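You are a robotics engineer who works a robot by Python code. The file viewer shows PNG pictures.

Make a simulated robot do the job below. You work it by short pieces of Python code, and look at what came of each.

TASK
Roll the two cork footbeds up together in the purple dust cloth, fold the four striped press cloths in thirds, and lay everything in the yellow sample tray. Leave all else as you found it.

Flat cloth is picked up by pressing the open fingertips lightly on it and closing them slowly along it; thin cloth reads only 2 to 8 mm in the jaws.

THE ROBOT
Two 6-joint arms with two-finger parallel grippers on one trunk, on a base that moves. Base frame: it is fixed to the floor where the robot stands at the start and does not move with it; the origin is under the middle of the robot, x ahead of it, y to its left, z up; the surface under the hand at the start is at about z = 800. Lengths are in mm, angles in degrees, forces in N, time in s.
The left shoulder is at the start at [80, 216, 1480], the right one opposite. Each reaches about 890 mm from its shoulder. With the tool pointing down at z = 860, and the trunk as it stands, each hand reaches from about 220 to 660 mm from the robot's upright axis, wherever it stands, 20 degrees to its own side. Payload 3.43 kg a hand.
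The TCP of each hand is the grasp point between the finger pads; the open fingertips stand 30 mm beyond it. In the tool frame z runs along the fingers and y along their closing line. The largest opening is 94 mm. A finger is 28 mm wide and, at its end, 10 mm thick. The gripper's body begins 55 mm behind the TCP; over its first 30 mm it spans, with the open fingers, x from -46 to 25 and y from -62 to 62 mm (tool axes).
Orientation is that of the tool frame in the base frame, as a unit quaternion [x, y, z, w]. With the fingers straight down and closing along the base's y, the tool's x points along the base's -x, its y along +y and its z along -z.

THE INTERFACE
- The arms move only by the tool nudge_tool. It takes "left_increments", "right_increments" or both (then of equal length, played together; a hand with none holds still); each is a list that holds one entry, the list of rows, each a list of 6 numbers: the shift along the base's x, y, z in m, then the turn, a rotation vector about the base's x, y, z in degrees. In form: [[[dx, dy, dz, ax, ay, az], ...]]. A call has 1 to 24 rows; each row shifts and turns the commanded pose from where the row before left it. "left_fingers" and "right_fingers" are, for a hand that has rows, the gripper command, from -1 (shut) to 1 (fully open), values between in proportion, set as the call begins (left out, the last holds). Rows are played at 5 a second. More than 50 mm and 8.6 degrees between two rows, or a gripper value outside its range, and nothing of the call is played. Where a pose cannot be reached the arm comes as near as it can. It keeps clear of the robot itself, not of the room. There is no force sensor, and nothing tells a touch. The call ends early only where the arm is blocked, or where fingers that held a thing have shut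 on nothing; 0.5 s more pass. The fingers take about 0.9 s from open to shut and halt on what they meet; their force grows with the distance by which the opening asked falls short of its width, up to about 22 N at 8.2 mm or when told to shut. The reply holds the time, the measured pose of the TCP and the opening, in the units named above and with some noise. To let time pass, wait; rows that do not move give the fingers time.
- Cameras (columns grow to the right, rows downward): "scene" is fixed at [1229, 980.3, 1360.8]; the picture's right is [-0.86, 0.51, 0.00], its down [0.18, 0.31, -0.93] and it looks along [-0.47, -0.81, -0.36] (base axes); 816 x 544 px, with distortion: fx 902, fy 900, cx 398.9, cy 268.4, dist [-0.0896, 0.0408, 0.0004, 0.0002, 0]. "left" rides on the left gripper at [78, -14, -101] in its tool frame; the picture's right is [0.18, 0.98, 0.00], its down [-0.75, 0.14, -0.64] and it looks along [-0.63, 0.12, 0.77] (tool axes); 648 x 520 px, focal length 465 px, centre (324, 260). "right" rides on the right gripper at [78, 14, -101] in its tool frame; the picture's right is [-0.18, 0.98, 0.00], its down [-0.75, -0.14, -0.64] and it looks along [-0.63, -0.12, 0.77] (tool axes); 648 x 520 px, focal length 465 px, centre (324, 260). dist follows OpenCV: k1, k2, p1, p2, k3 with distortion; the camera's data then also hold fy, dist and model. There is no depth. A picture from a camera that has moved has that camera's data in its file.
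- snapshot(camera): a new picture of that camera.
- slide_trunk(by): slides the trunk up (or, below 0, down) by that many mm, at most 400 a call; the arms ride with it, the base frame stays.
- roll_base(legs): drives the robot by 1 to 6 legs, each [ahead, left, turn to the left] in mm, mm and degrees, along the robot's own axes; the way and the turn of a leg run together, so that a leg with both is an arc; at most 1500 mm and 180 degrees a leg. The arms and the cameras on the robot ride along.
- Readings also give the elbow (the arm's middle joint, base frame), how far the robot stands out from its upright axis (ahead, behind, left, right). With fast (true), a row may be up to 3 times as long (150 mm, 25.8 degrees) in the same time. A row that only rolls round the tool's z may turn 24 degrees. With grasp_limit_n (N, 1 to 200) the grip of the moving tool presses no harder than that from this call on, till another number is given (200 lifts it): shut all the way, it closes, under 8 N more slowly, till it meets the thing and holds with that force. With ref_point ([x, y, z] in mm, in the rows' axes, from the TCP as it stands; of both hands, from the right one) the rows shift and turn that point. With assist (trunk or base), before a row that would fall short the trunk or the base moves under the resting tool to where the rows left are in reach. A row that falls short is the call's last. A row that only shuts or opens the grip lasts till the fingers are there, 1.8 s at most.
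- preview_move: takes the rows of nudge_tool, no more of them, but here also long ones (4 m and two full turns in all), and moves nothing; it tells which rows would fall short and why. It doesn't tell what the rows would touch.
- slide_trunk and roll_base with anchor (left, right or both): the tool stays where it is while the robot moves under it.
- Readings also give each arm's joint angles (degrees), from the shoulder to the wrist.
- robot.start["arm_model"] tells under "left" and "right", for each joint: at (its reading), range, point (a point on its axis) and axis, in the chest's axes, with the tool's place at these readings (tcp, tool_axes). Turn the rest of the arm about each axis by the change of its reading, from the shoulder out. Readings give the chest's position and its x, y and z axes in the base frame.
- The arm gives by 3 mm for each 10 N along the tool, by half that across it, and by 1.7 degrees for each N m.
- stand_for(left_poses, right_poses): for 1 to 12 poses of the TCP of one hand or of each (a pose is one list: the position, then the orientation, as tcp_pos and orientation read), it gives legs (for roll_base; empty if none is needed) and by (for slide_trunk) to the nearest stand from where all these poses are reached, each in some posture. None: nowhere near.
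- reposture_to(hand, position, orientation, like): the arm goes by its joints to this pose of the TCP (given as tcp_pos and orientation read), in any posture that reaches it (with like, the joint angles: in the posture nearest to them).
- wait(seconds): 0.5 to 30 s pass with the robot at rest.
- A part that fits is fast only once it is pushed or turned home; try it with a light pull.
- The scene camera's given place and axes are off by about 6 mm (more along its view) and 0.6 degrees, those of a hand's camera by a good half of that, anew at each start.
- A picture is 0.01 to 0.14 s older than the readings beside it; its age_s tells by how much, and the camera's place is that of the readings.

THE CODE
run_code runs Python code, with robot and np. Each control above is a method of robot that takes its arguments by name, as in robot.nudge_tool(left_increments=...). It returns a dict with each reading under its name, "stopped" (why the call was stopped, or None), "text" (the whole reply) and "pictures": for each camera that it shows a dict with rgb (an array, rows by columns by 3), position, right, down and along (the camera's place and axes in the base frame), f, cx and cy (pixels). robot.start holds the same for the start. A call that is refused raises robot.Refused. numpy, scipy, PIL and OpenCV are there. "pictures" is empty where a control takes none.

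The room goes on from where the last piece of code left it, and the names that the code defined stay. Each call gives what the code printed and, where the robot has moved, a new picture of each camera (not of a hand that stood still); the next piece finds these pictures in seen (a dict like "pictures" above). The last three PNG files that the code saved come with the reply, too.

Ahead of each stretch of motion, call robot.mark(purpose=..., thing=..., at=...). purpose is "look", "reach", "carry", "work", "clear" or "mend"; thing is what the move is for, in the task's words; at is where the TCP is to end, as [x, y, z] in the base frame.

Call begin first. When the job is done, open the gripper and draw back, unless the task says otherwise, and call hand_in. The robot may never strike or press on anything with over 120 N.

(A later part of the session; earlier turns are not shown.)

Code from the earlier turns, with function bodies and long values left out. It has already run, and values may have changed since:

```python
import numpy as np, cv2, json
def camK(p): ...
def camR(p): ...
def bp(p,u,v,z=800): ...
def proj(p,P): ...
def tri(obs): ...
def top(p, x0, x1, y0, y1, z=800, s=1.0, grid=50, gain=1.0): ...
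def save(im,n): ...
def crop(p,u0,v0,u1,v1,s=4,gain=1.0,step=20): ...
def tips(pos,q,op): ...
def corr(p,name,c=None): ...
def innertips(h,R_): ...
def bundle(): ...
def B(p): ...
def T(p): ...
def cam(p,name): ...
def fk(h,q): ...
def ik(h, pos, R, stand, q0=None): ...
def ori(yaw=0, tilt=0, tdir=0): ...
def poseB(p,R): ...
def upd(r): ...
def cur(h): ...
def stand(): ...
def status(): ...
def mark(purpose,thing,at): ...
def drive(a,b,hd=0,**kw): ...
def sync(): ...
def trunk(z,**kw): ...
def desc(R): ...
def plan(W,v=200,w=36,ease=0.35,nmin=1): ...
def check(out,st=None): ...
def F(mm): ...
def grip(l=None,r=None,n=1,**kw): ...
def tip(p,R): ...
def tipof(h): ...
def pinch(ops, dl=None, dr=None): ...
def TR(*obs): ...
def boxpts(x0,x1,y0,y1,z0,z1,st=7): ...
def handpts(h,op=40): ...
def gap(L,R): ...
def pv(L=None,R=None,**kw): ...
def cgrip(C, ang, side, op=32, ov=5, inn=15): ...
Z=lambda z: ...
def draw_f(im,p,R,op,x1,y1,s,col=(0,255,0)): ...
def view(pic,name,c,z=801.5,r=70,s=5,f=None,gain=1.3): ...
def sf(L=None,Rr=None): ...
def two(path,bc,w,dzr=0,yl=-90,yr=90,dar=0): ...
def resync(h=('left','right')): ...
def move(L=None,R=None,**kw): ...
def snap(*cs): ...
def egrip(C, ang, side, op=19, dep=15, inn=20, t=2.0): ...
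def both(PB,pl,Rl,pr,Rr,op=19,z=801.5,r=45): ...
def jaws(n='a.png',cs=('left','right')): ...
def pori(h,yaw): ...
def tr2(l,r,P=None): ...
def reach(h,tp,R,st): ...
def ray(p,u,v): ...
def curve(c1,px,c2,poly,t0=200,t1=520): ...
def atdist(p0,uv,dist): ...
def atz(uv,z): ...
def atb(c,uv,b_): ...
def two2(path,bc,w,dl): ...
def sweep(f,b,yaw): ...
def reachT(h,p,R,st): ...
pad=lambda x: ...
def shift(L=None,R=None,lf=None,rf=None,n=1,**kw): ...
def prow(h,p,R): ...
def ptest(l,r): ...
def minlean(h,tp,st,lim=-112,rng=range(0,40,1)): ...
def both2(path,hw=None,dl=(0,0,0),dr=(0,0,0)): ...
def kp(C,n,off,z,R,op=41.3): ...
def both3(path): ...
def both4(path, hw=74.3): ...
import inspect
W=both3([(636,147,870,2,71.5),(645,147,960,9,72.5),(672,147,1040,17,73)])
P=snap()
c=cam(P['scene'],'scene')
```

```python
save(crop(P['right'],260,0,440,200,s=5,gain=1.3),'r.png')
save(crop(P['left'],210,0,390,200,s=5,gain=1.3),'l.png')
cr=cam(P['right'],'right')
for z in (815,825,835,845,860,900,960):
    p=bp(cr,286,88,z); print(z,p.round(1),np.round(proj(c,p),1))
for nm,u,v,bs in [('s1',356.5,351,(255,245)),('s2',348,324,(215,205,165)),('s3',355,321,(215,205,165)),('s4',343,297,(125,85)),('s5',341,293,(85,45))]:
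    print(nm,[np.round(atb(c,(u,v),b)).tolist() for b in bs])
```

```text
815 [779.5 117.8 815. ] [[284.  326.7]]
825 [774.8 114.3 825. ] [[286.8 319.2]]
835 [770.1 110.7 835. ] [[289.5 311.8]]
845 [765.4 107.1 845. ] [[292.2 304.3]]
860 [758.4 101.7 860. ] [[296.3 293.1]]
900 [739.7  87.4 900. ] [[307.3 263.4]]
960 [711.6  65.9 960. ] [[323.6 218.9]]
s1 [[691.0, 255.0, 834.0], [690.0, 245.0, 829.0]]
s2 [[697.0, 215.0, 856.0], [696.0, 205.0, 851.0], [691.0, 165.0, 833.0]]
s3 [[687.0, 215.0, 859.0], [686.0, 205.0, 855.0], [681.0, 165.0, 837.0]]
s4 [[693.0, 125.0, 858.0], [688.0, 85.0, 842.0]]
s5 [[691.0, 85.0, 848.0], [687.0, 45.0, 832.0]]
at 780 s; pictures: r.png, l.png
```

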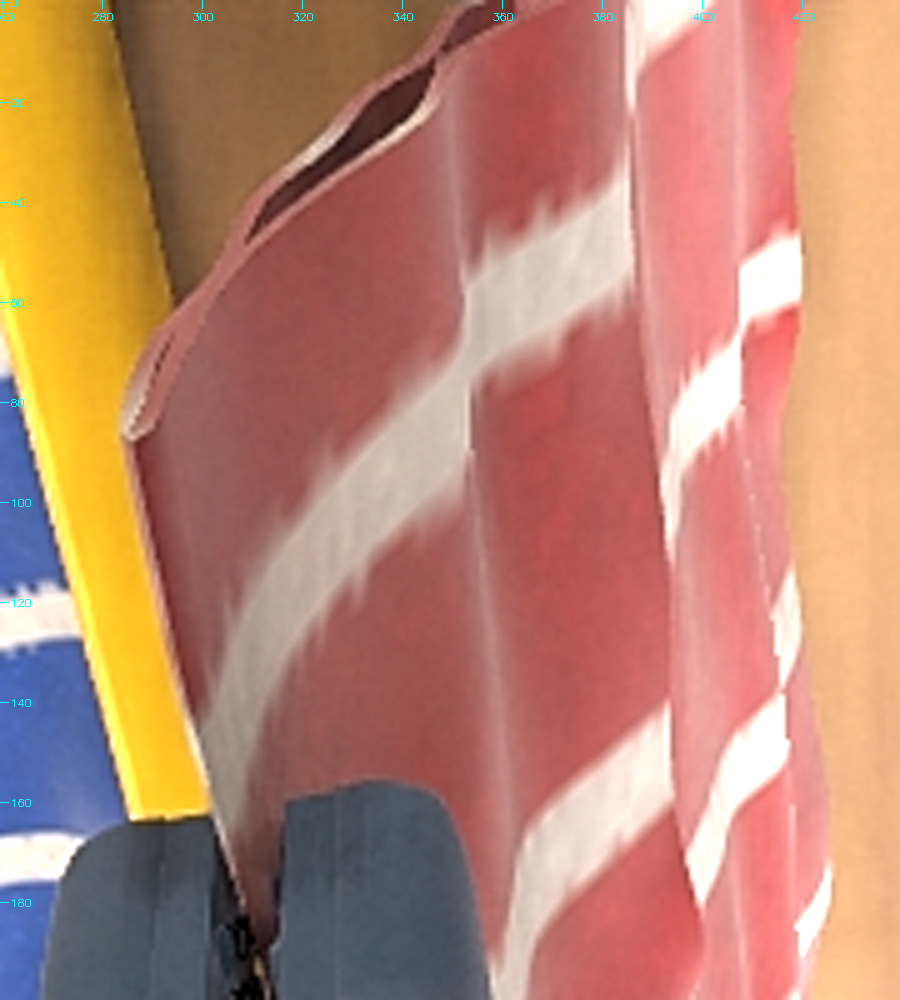

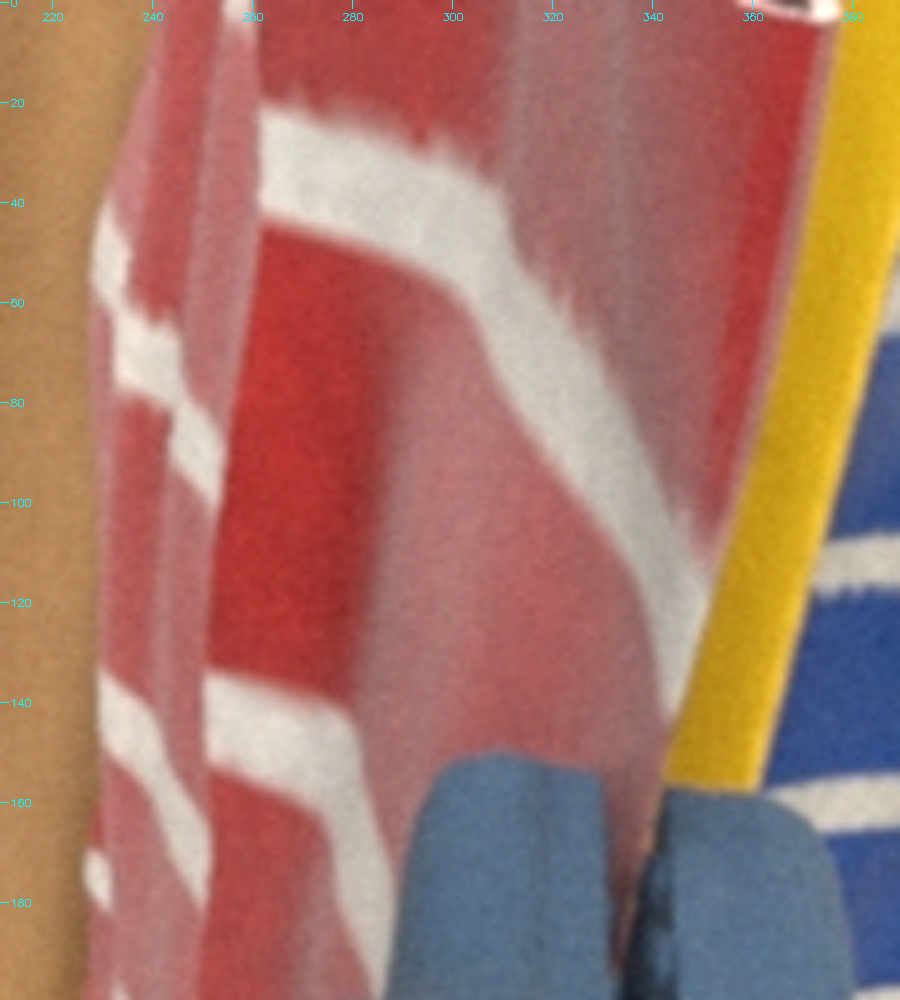

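```python
st=stand(); print(st)
for tp in [(700,1085),(740,1110),(782,1120)]:
    print(tp,[ (lambda r:(r[0] if r else None))(minlean(h,(tp[0],b,tp[1]),st)) for h,b in(('left',223),('right',77))])
W=both3([(700,148,1082,20,73),(742,149,1110,23,73),(782,150,1120,22,73)])
pv(**W)
```

```text
(np.float64(190.4980140823003), np.float64(80.48724514293998), 0.1999999999999993, np.float64(1470.5999999999997))
(700, 1085) [21, 21]
(740, 1110) [24, 22]
(782, 1120) [22, 19]
rows 6 gaps [46, 45, 46, 45, 45, 46, 45] 45
min b {'left': 170, 'right': -28}
every row is in reach
at 782 s; pictures: scene
```

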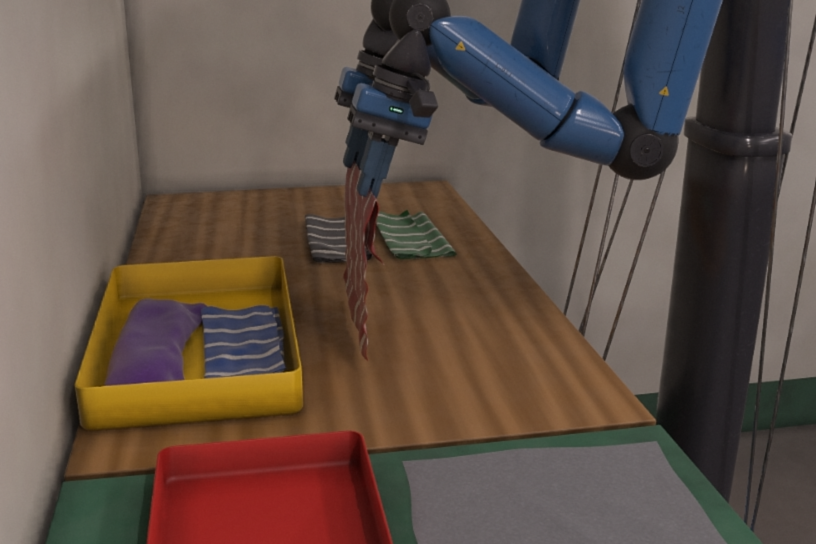

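```python
W=both3([(700,148,1082,21,73),(742,149,1110,24,73),(784,150,1120,22,73)])
move(**W,v=110)
trunk(1375)
status()
P=snap()
save(crop(P['scene'],130,100,400,430,s=3,gain=1.3),'s.png')
```

```text
left at [ 772.4  224.  1148.3] err [-0.4  1.   0.5] (-90.0, 22.5, 0) open 2.2
right at [ 772.4   76.6 1148.2] err [-0.3 -0.4  0.4] (90.0, 22.1, 0) open 2.5
left [ 772.1  223.9 1053.1] (-90.0, 22.3, 0) open 2.2 q [-9.6, 22.4, 0.0, 110.6, -4.0, -111.0, -82.5]
right [ 772.5   76.7 1053. ] (90.0, 22.1, 0) open 2.5 q [-26.6, 28.3, 0.0, 100.5, -10.2, -108.6, -68.5]
stand [ 190.7   80.6    0.2 1374.3] clock 786.0
at 787 s; pictures: scene, right, left, s.png
```

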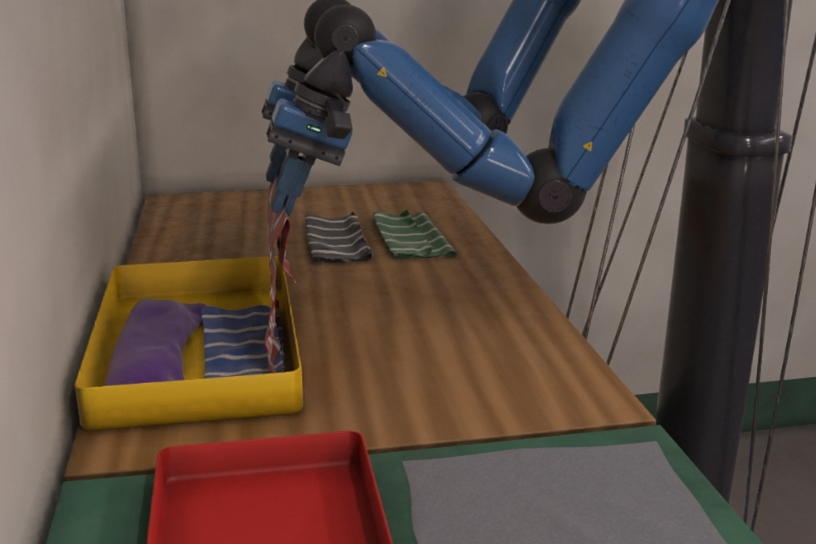

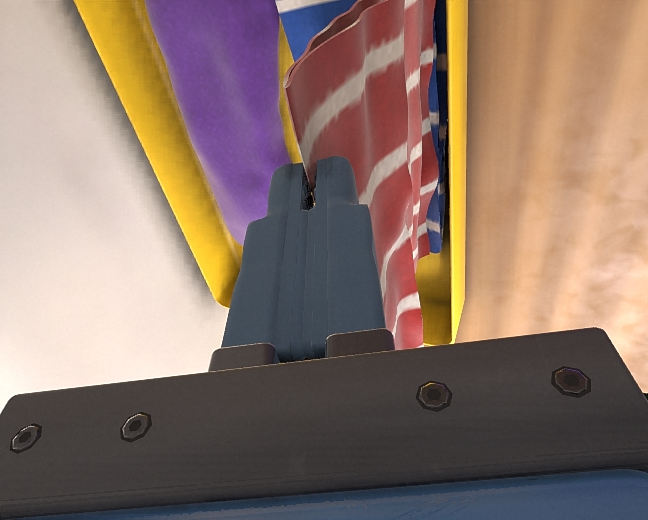

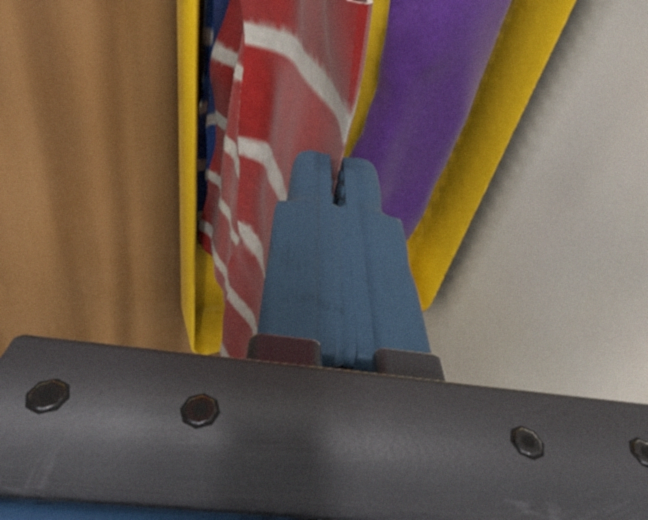

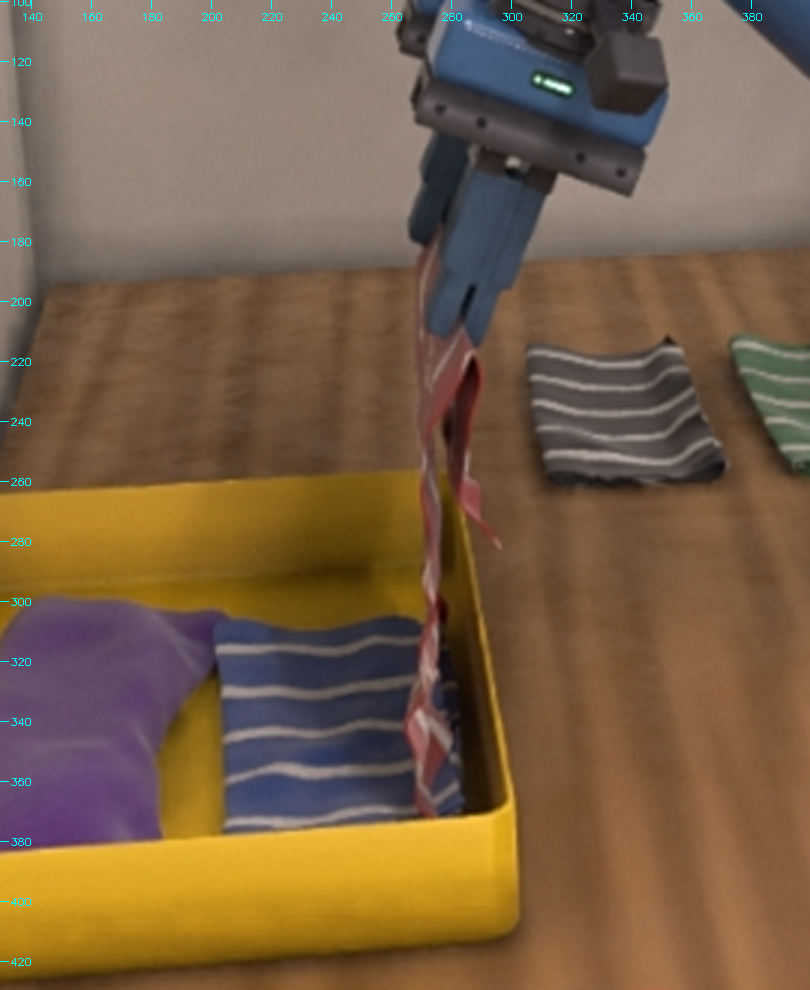

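```python
mark('work','red press cloth',(897,150,935))
W=both3([(789,150,1012,21,73),(850,150,958,15,73),(903,150,906,11,73)])
pv(**W)
move(**W,v=80)
P=snap()
save(crop(P['scene'],130,200,340,430,s=4,gain=1.3),'s.png')
```

```text
rows 7 gaps [46, 46, 46, 46, 46, 45, 45, 45] 45
min b {'left': 172, 'right': -25}
every row is in reach
left at [897.4 222.4 934.8] err [ 0.1 -0.6 -0.6] (-90.0, 11.2, 1) open 2.2
right at [897.2  76.3 935.8] err [-0.1 -0.7  0.4] (89.9, 11.0, -1) open 2.5
at 790 s; pictures: scene, right, left, s.png
```

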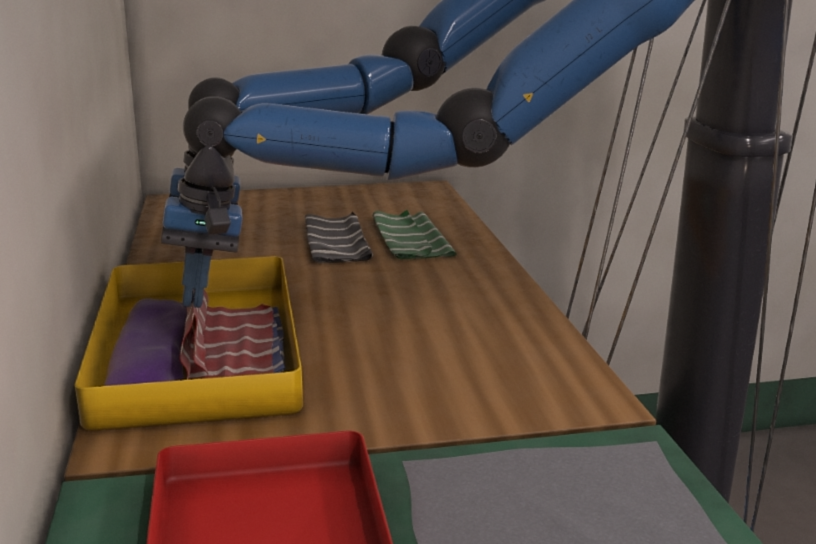

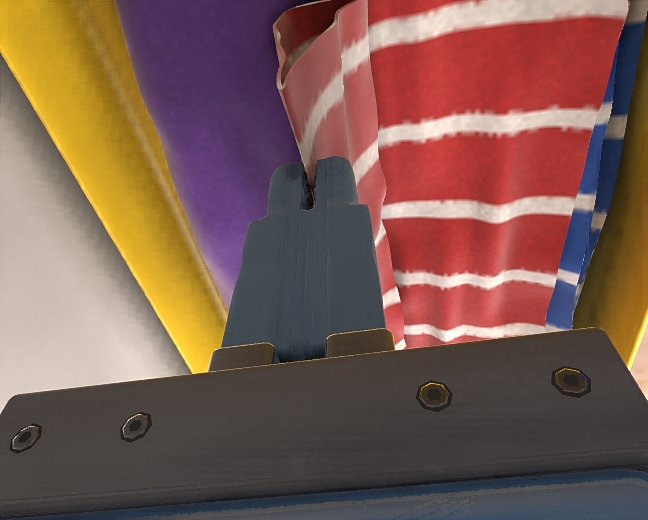

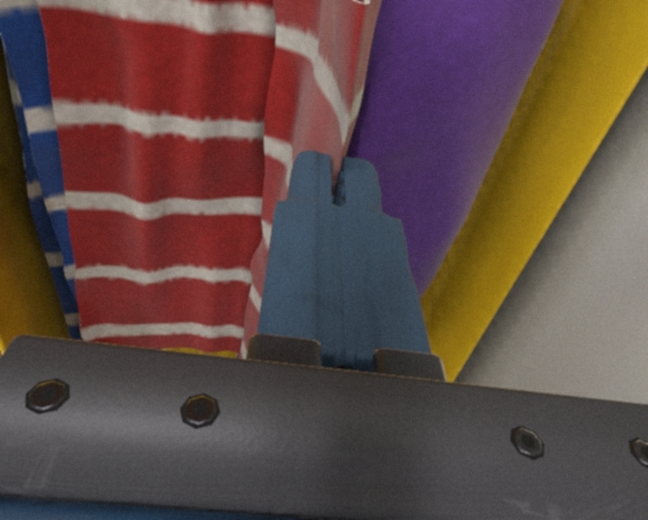

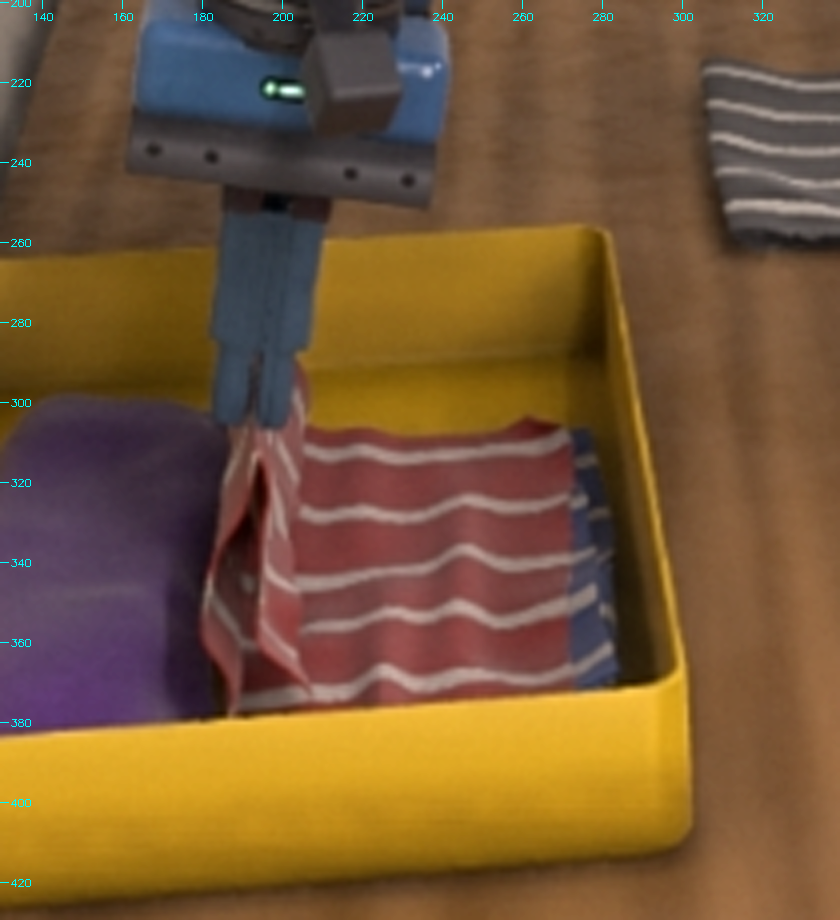

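```python
cl=cam(P['left'],'left'); cr=cam(P['right'],'right'); c=cam(P['scene'],'scene')
for u,v in [(40,0),(55,120),(66,205),(76,272),(81,335)]: print('L edge',bp(cl,u,v,810).round(1))
for u,v in [(629,10),(603,115),(573,205),(558,278),(546,328)]: print('R edge',bp(cr,u,v,810).round(1))
for u,v in [(272,308),(272,340),(272,368)]: print('S edge',bp(c,u,v,810).round(1))
for nm,u,v in [('short corner',207.5,374),('short knee',194,360),('long bulge',180,355),('long low',187,378),('apex',194,313)]: print(nm,atb(c,(u,v),270).round(1))
for u,v in [(274,20),(263,130),(262,215),(250,290),(242,350)]: print('L flap', bp(cl,u,v,825).round(1), bp(cl,u,v,845).round(1))
for u,v in [(368,20),(378,130),(385,205),(398,290),(404,340)]: print('R flap', bp(cr,u,v,825).round(1), bp(cr,u,v,845).round(1))
```

```text
L edge [805.1 242.3 810. ]
L edge [802.4 193.6 810. ]
L edge [799.9 147.8 810. ]
L edge [798.1 101.9 810. ]
L edge [793.5  47.4 810. ]
R edge [793.6  59.1 810. ]
R edge [795.3 102.  810. ]
R edge [800.8 150.3 810. ]
R edge [801.6 202.  810. ]
R edge [803.3 246.3 810. ]
S edge [793.1  33.2 810. ]
S edge [798.8 149.7 810. ]
S edge [803.1 237.8 810. ]
short corner [886.6 270.  825.1]
short knee [901.9 270.  846.5]
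long bulge [918.7 270.  855. ]
long low [912.9 270.  821.7]
apex [896.4 270.  911.5]
L flap [892.4 251.1 825. ] [889.5 255.9 845. ]
L flap [892.7 204.4 825. ] [889.8 213.8 845. ]
L flap [896.9 156.9 825. ] [893.6 171.  845. ]
L flap [895.2 101.7 825. ] [892.1 121.4 845. ]
L flap [894.4  45.  825. ] [891.4  70.3 845. ]
R flap [892.9  44.9 825. ] [889.9  40.2 845. ]
R flap [894.1  92.5 825. ] [891.   83.1 845. ]
R flap [895.1 134.7 825. ] [891.9 121.2 845. ]
R flap [893.6 197.3 825. ] [890.5 177.6 845. ]
R flap [893.5 244.4 825. ] [890.4 220.1 845. ]
at 790 s; pictures: none, as the robot has not moved
```

```python
mark('work','red press cloth',(810,150,852))
W=both4([(899,150,892,11,0,2),(881,150,885,11,0,3),(860,150,868,11,0,4),(838,150,846,11,0,4),(818,150,826,11,0,4)],hw=73)
pv(**W)
move(**W,v=60)
P=snap()
save(crop(P['scene'],130,200,340,430,s=4,gain=1.3),'s.png')
```

```text
rows 5 gaps [45, 46, 46, 46, 46, 46] 46
min b {'left': 173, 'right': -25}
every row is in reach
left at [816.9 222.9 854.7] err [ 0.6 -0.1 -0.7] (-90.0, 11.2, 1) open 2.2
right at [812.1  76.6 855.2] err [-0.2 -0.4 -0.2] (89.9, 11.0, -1) open 2.5
at 793 s; pictures: scene, right, left, s.png
```

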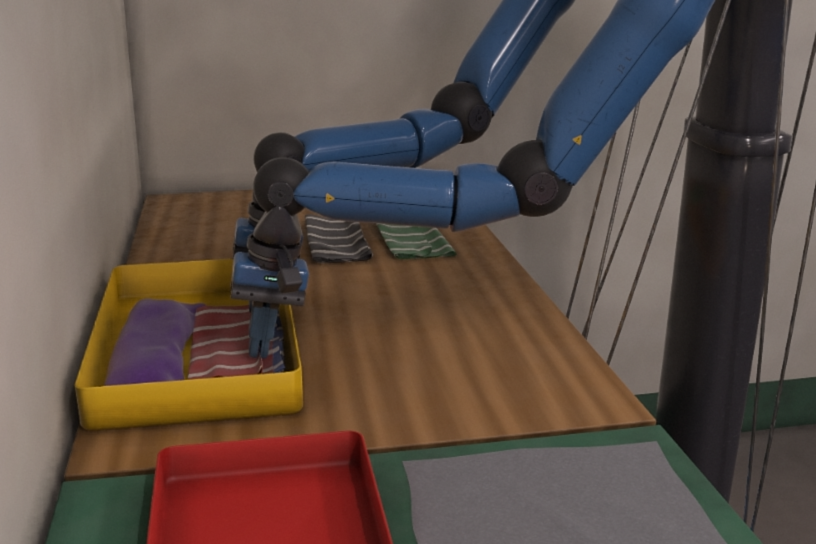

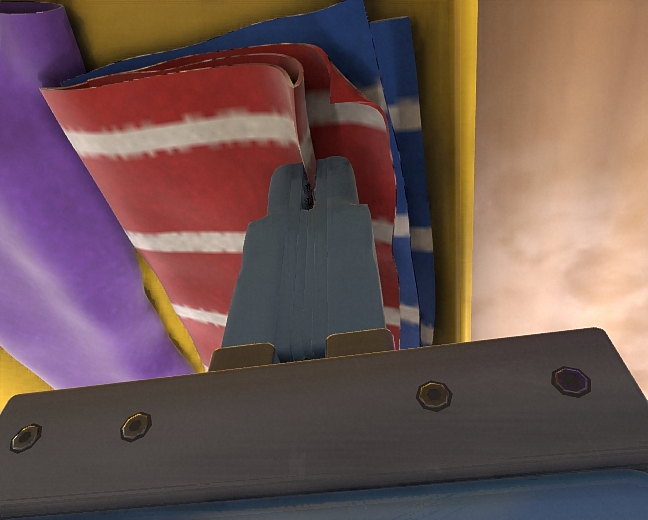

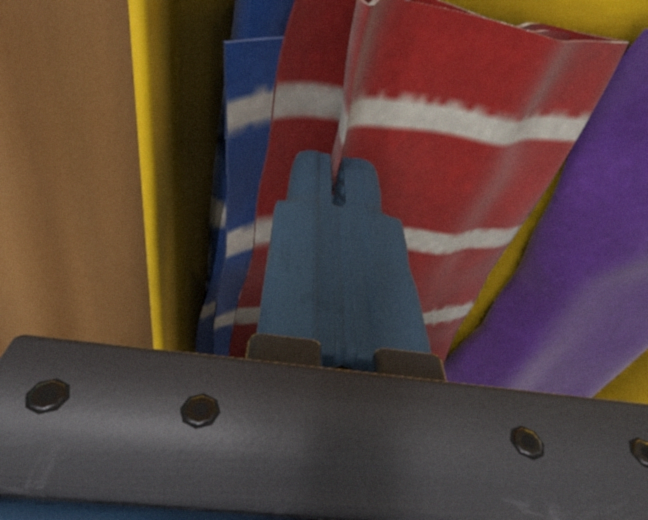

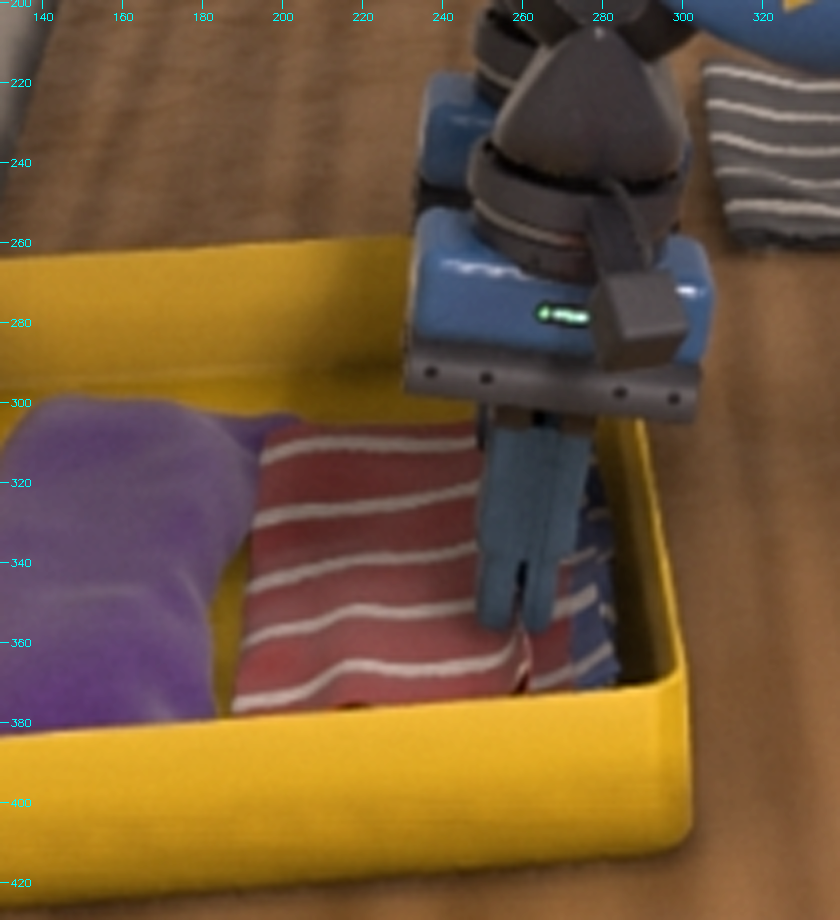

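```python
save(crop(P['right'],20,0,440,180,s=3,gain=1.4),'r.png')
save(crop(P['left'],260,0,648,170,s=3,gain=1.6),'l.png')
cl=cam(P['left'],'left'); cr=cam(P['right'],'right'); c=cam(P['scene'],'scene')
for u,v in [(628,43),(588,125),(517,238),(473,305)]: print('L far',bp(cl,u,v,811).round(1))
for u,v in [(40,90),(70,145),(130,240),(172,312)]: print('R far',bp(cr,u,v,811).round(1))
for u,v in [(195,310),(191,345),(187,376)]: print('S far',bp(c,u,v,811).round(1))
for u,v in [(520,26),(535,23),(555,27)]: print('L hump',bp(cl,u,v,815).round(1))
for u,v in [(100,80),(160,62),(250,50),(300,60),(330,100),(382,112)]: print('R',bp(cr,u,v,813).round(1))
```

```text
L far [914.5 275.8 811. ]
L far [917.1 248.3 811. ]
L far [914.1 196.9 811. ]
L far [910.7 156.  811. ]
R far [913.6  35.7 811. ]
R far [914.3  56.6 811. ]
R far [911.8 102.3 811. ]
R far [911.3 148.1 811. ]
S far [910.8  22.  811. ]
S far [912.7 148.1 811. ]
S far [914.8 243.3 811. ]
L hump [871.7 276.1 815. ]
L hump [876.  277.5 815. ]
L hump [883.  277.4 815. ]
R [886.8  34.7 813. ]
R [863.   31.9 813. ]
R [832.8  32.2 813. ]
R [818.5  36.9 813. ]
R [811.7  49.6 813. ]
R [796.4  55.  813. ]
at 793 s; pictures: r.png, l.png
```

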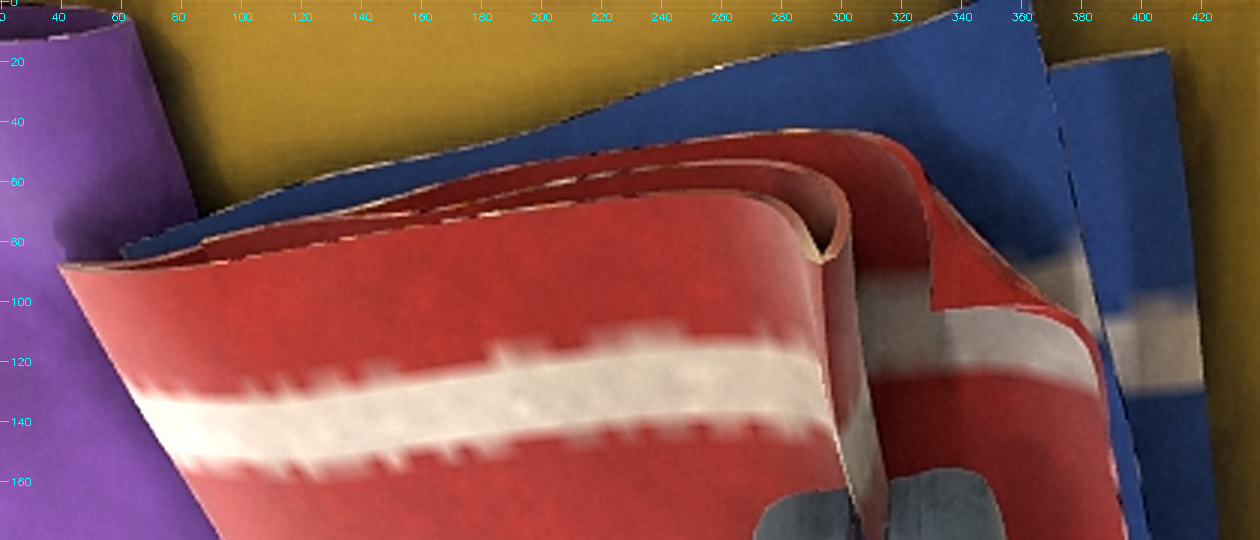

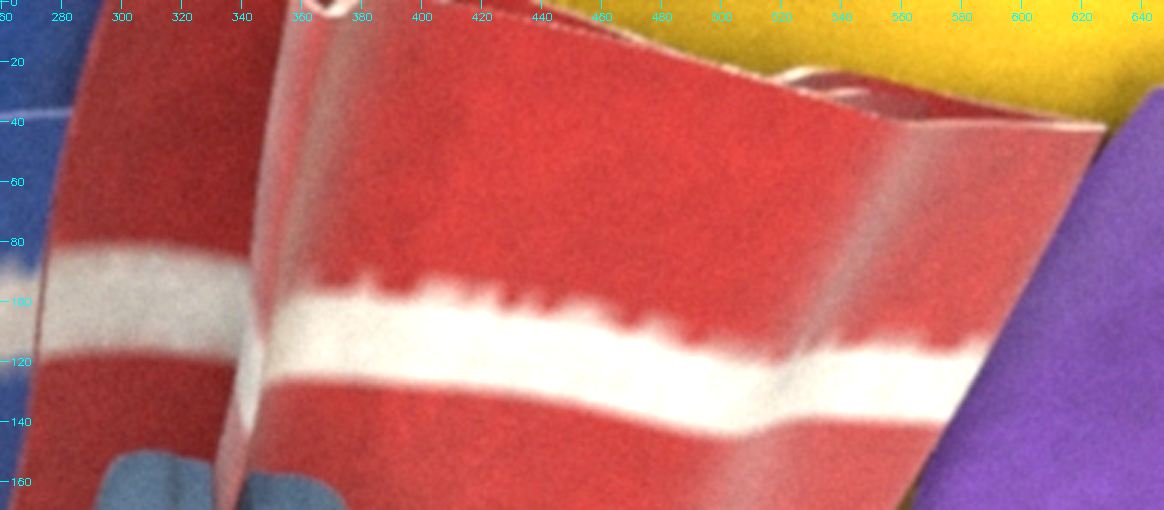

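```python
W=both4([(808,150,816,5,0,4)],hw=73)
move(**W,v=30,w=10)
n=np.array([-1.,0,0])
shift(L=n*5,R=n*5,lf=F(12),rf=F(12),n=3)
status()
P=snap()
save(crop(P['right'],20,0,500,260,s=2.5,gain=1.4),'r.png')
save(crop(P['left'],140,0,648,260,s=2.5,gain=1.6),'l.png')
save(crop(P['scene'],130,200,340,430,s=4,gain=1.3),'s.png')
```

```text
left at [810.  222.8 845.2] err [ 0.6 -0.2 -0.7] (-90.0, 5.0, 0) open 2.2
right at [805.3  76.2 845.8] err [-0.1 -0.8 -0.1] (90.0, 5.0, 0) open 2.5
left [804.3 222.9 845.4] (-90.0, 5.0, 0) open 12.2 q [-8.0, 27.8, 0.0, 65.1, -0.7, -87.9, -81.9]
right [799.5  76.1 845.4] (90.0, 5.0, 0) open 12.6 q [-22.5, 34.8, 0.0, 53.3, -1.9, -83.4, -67.4]
stand [ 190.9   80.6    0.2 1374.3] clock 795.8
at 796 s; pictures: scene, right, left, r.png, l.png, s.png
```

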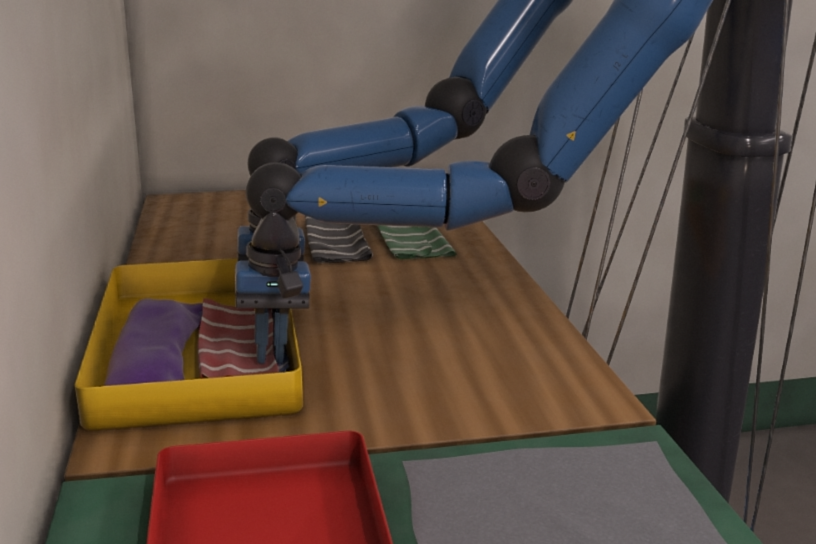

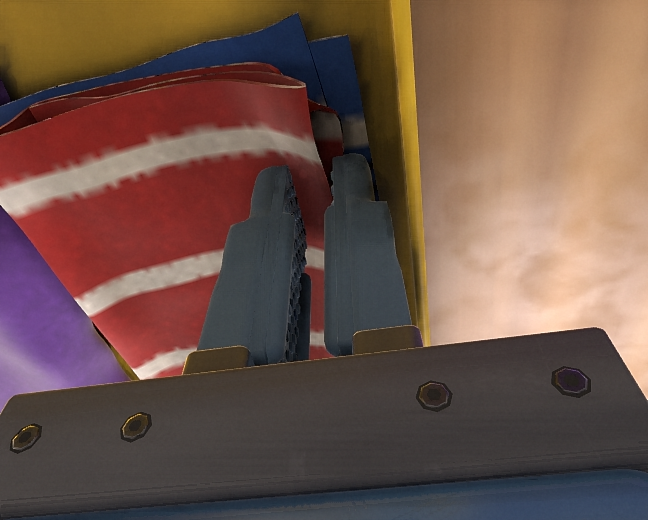

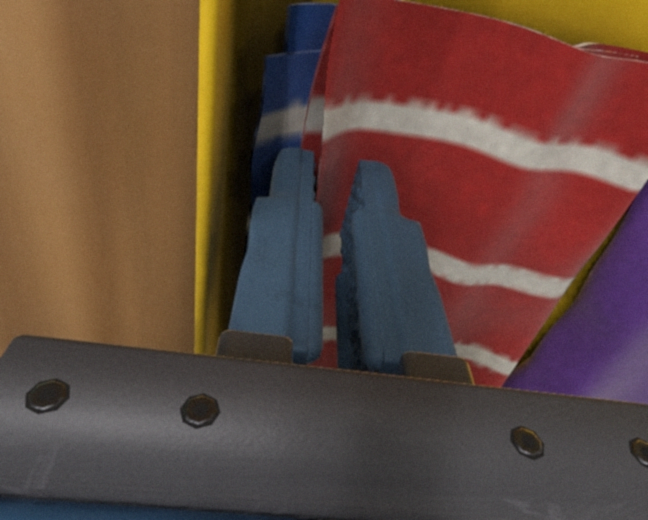

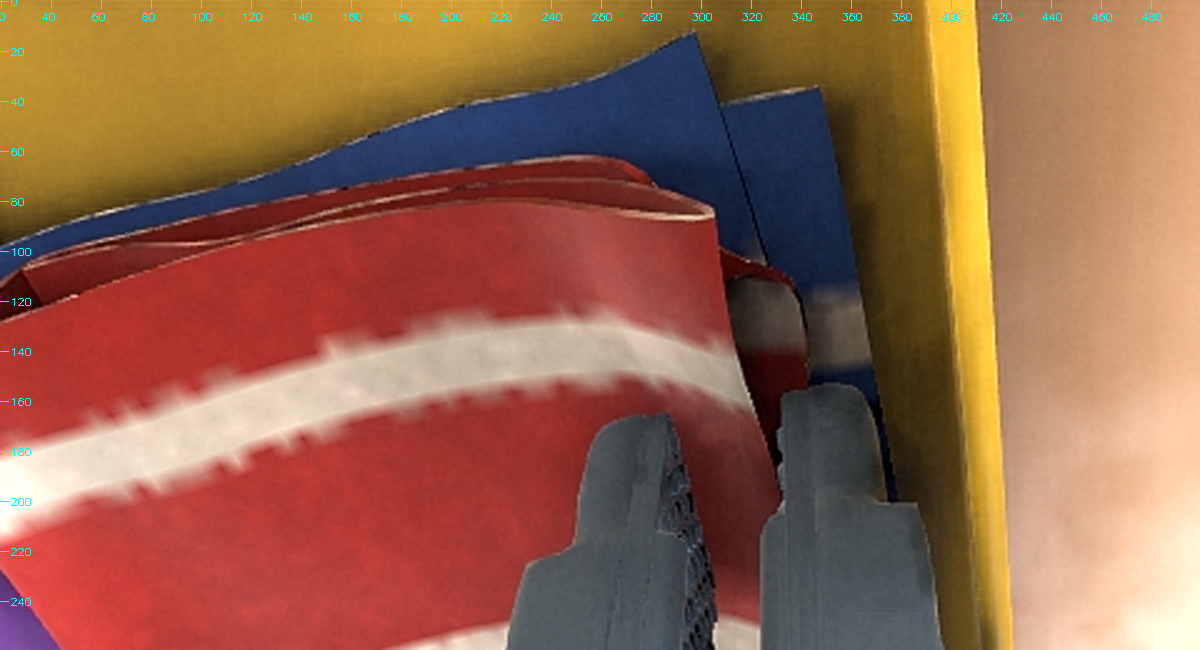

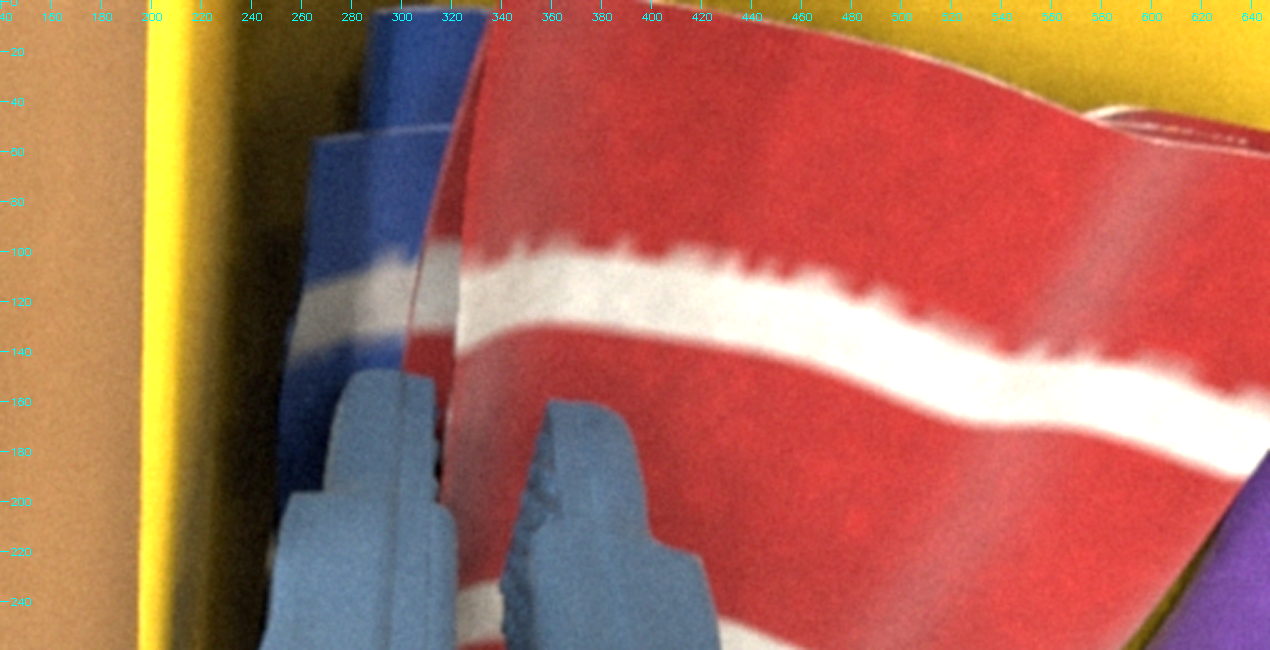

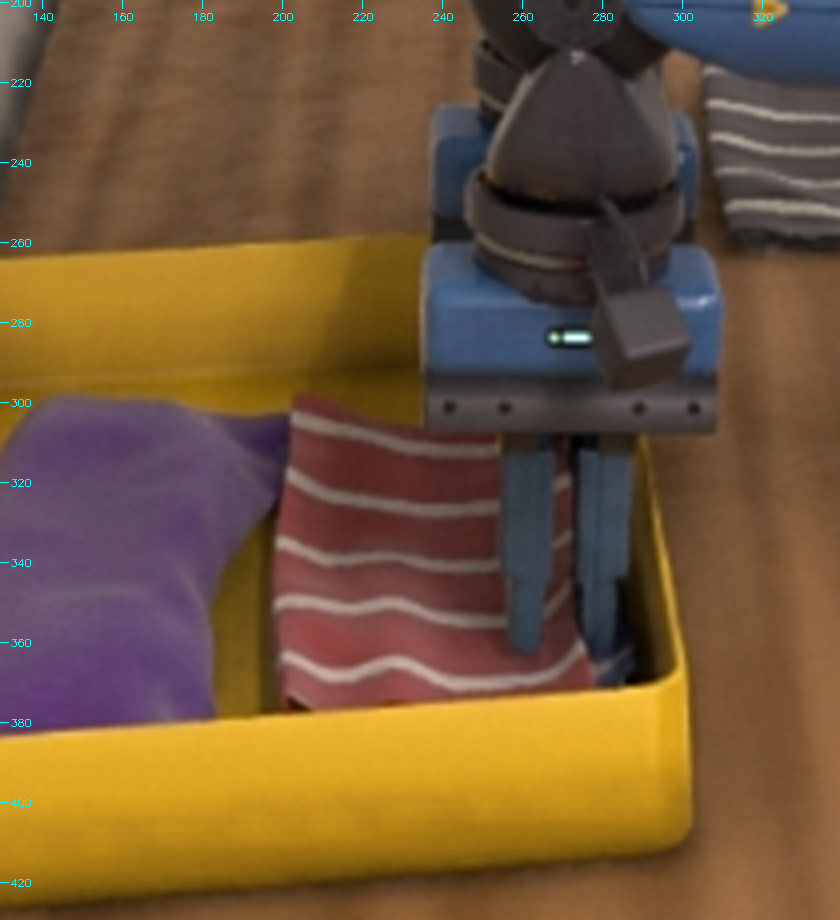

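```python
mark('clear','red press cloth',(790,150,945))
W=both4([(803,150,840,5,0,4),(800,150,880,7,0,3),(792,150,915,10,0,0)],hw=73)
move(**W,v=90)
P=snap()
save(crop(P['scene'],130,240,340,430,s=5,gain=1.3),'s.png')
```

```text
left at [787.2 222.3 944. ] err [ 0.4 -0.7 -0.5] (-90.0, 10.0, 1) open 12.2
right at [786.3  76.2 944.3] err [-0.5 -0.8 -0.2] (90.0, 9.8, -1) open 12.6
at 798 s; pictures: scene, right, left, s.png
```

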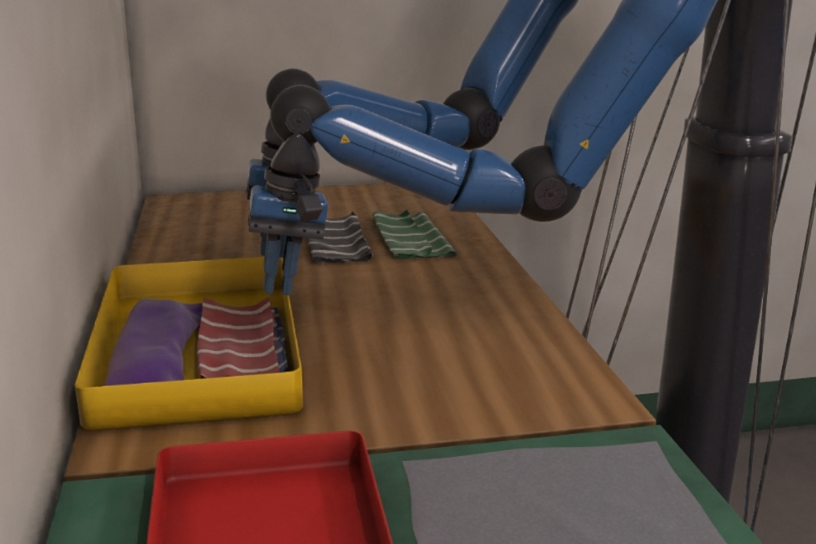

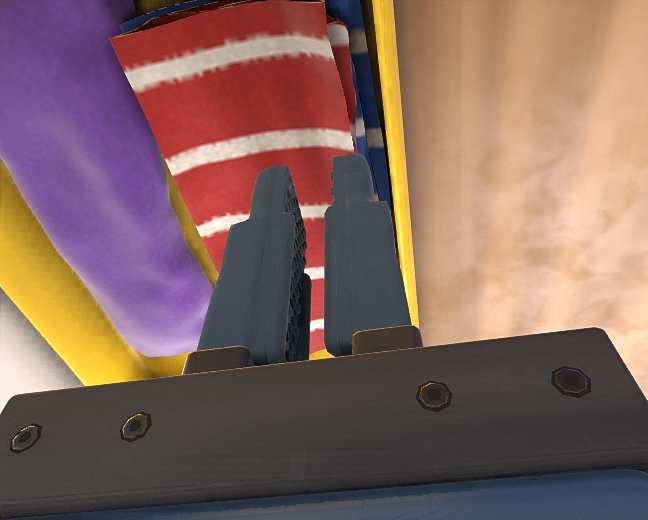

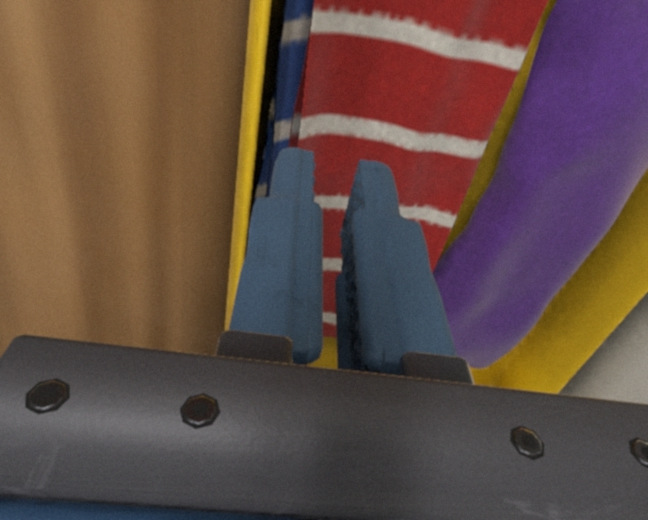

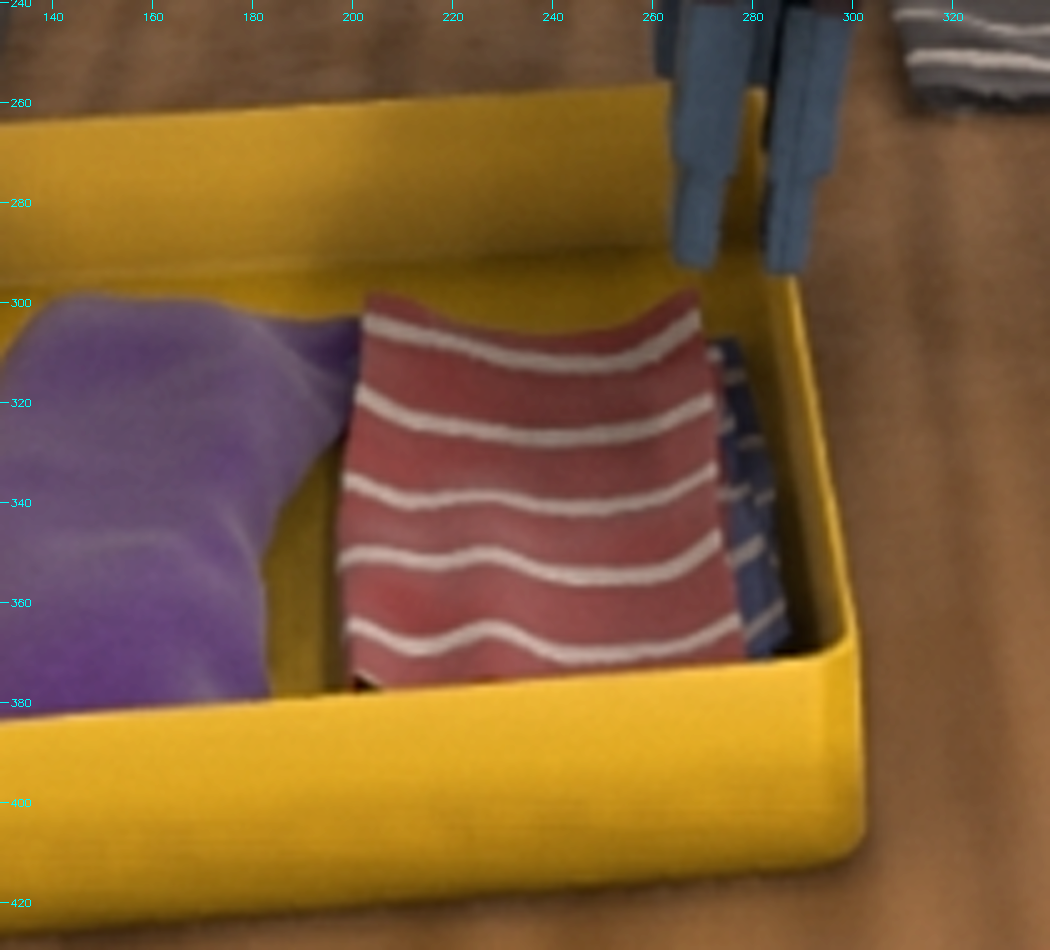

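```python
print('far R corner',TR((P,'scene',203,298),(P,'right',111,38)))
print('near R corner',TR((P,'scene',269,297),(P,'right',323,2)))
print('far s1',TR((P,'scene',202,304),(P,'right',127,79)))
print('near s1',TR((P,'scene',269,303),(P,'right',330,48)))
print('far s2',TR((P,'scene',201,318),(P,'right',169,167)))
print('near s2',TR((P,'scene',272,320),(P,'right',351,140)))
print('far s5',TR((P,'scene',199,364),(P,'left',521,59)))
print('near s5',TR((P,'scene',277,364),(P,'left',312,21)))
print('far s4',TR((P,'scene',197,351),(P,'left',483,150)))
print('near s4',TR((P,'scene',273.5,347),(P,'left',300,126)))
save(crop(P['right'],60,0,440,200,s=3,gain=1.4),'r.png')
```

```text
[896.   35.2 835.1] [array([0.3, 0.2]), array([-1.1,  0.1])]
far R corner [895.99040906  35.16288745 835.09614987]
[797.2  36.3 830.1] [array([-0.3, -0. ]), array([ 1.1, -0.1])]
near R corner [797.23915106  36.25156021 830.07793346]
[897.7  54.  833.5] [array([-0., -0.]), array([ 0.1, -0. ])]
far s1 [897.65345731  53.9844087  833.47431519]
[798.1  54.8 827.9] [array([-0.2, -0. ]), array([ 0.8, -0.1])]
near s1 [798.0983508   54.82925327 827.86032111]
[897.8 103.  831.7] [array([0.2, 0.1]), array([-0.6,  0.1])]
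far s2 [897.80600386 102.97425924 831.69215464]
[796.5 102.5 820.4] [array([-0.4, -0. ]), array([ 1.1, -0.1])]
near s2 [796.52381473 102.51053482 820.44769374]
[897.  249.8 829.9] [array([0.4, 0.2]), array([1. , 0.6])]
far s5 [896.98927062 249.76062073 829.93254379]
[797.  250.1 821.6] [array([-0.3, -0.1]), array([-1. , -0.4])]
near s5 [796.96038335 250.05827928 821.64440241]
[901.2 200.7 825.5] [array([0.4, 0.3]), array([0.9, 0.7])]
far s4 [901.22081825 200.65819666 825.46209184]
[798.8 203.7 824.6] [array([-0.1, -0. ]), array([-0.3, -0.1])]
near s4 [798.77069744 203.71652173 824.63852013]
at 798 s; pictures: r.png
```

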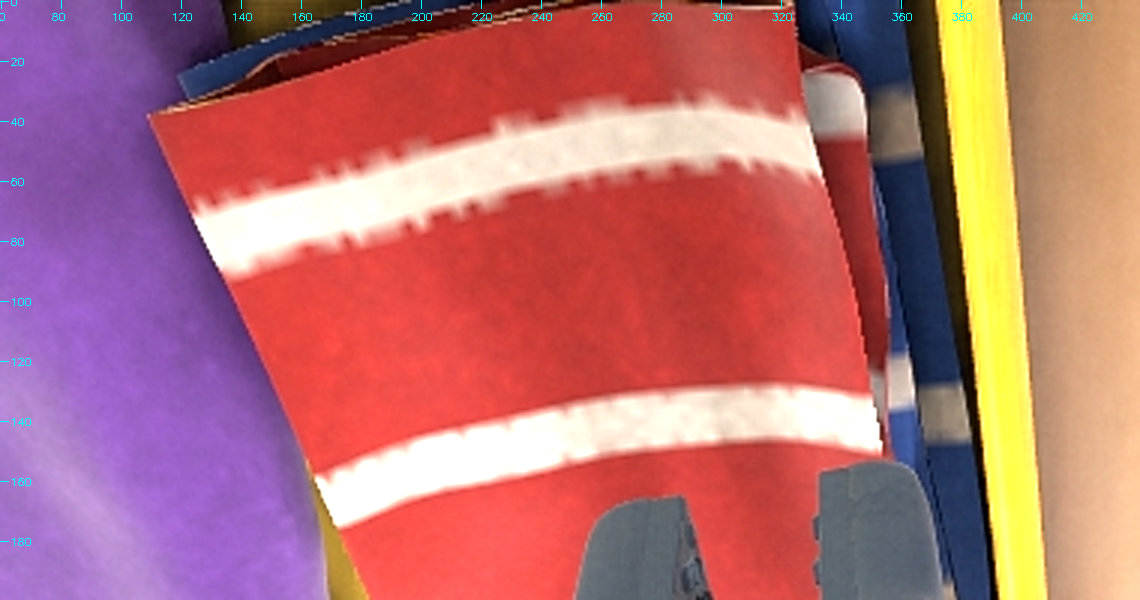

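```python
status()
W=both3([(830,150,885,5,73),(846,150,845,0,73),(847,150,811,0,73)])
try:
    pv(**W)
except Exception as e: print(e)
```

```text
left [787.2 222.3 944. ] (-90.0, 10.0, 1) open 12.2 q [-8.7, 23.7, 0.0, 89.1, -1.7, -102.9, -81.7]
right [786.3  76.2 944.3] (90.0, 9.8, -1) open 12.6 q [-23.9, 30.0, 0.0, 78.9, -4.2, -99.9, -67.3]
stand [ 190.7   80.7    0.2 1374.3] clock 798.0
IK? right 4 [847.  77. 853.] [-20.  57.  12.   0. -68. -70.] 4.7
IK? right 5 [847.  77. 841.] [-20.  56.  12.   0. -67. -70.] 8.9
rows 5 gaps [45, 45, 45, 45, 45, 45] 45
min b {'left': 172, 'right': -25}
right hand would fall short: row 4, 5 (row 4: the arm is stretched; short by 10.0 mm and 0.0 degrees; the last pose is in reach with the trunk moved by -50.0 mm; with assist the robot looks for a place from which the rows are in reach)
at 798 s; pictures: scene
```

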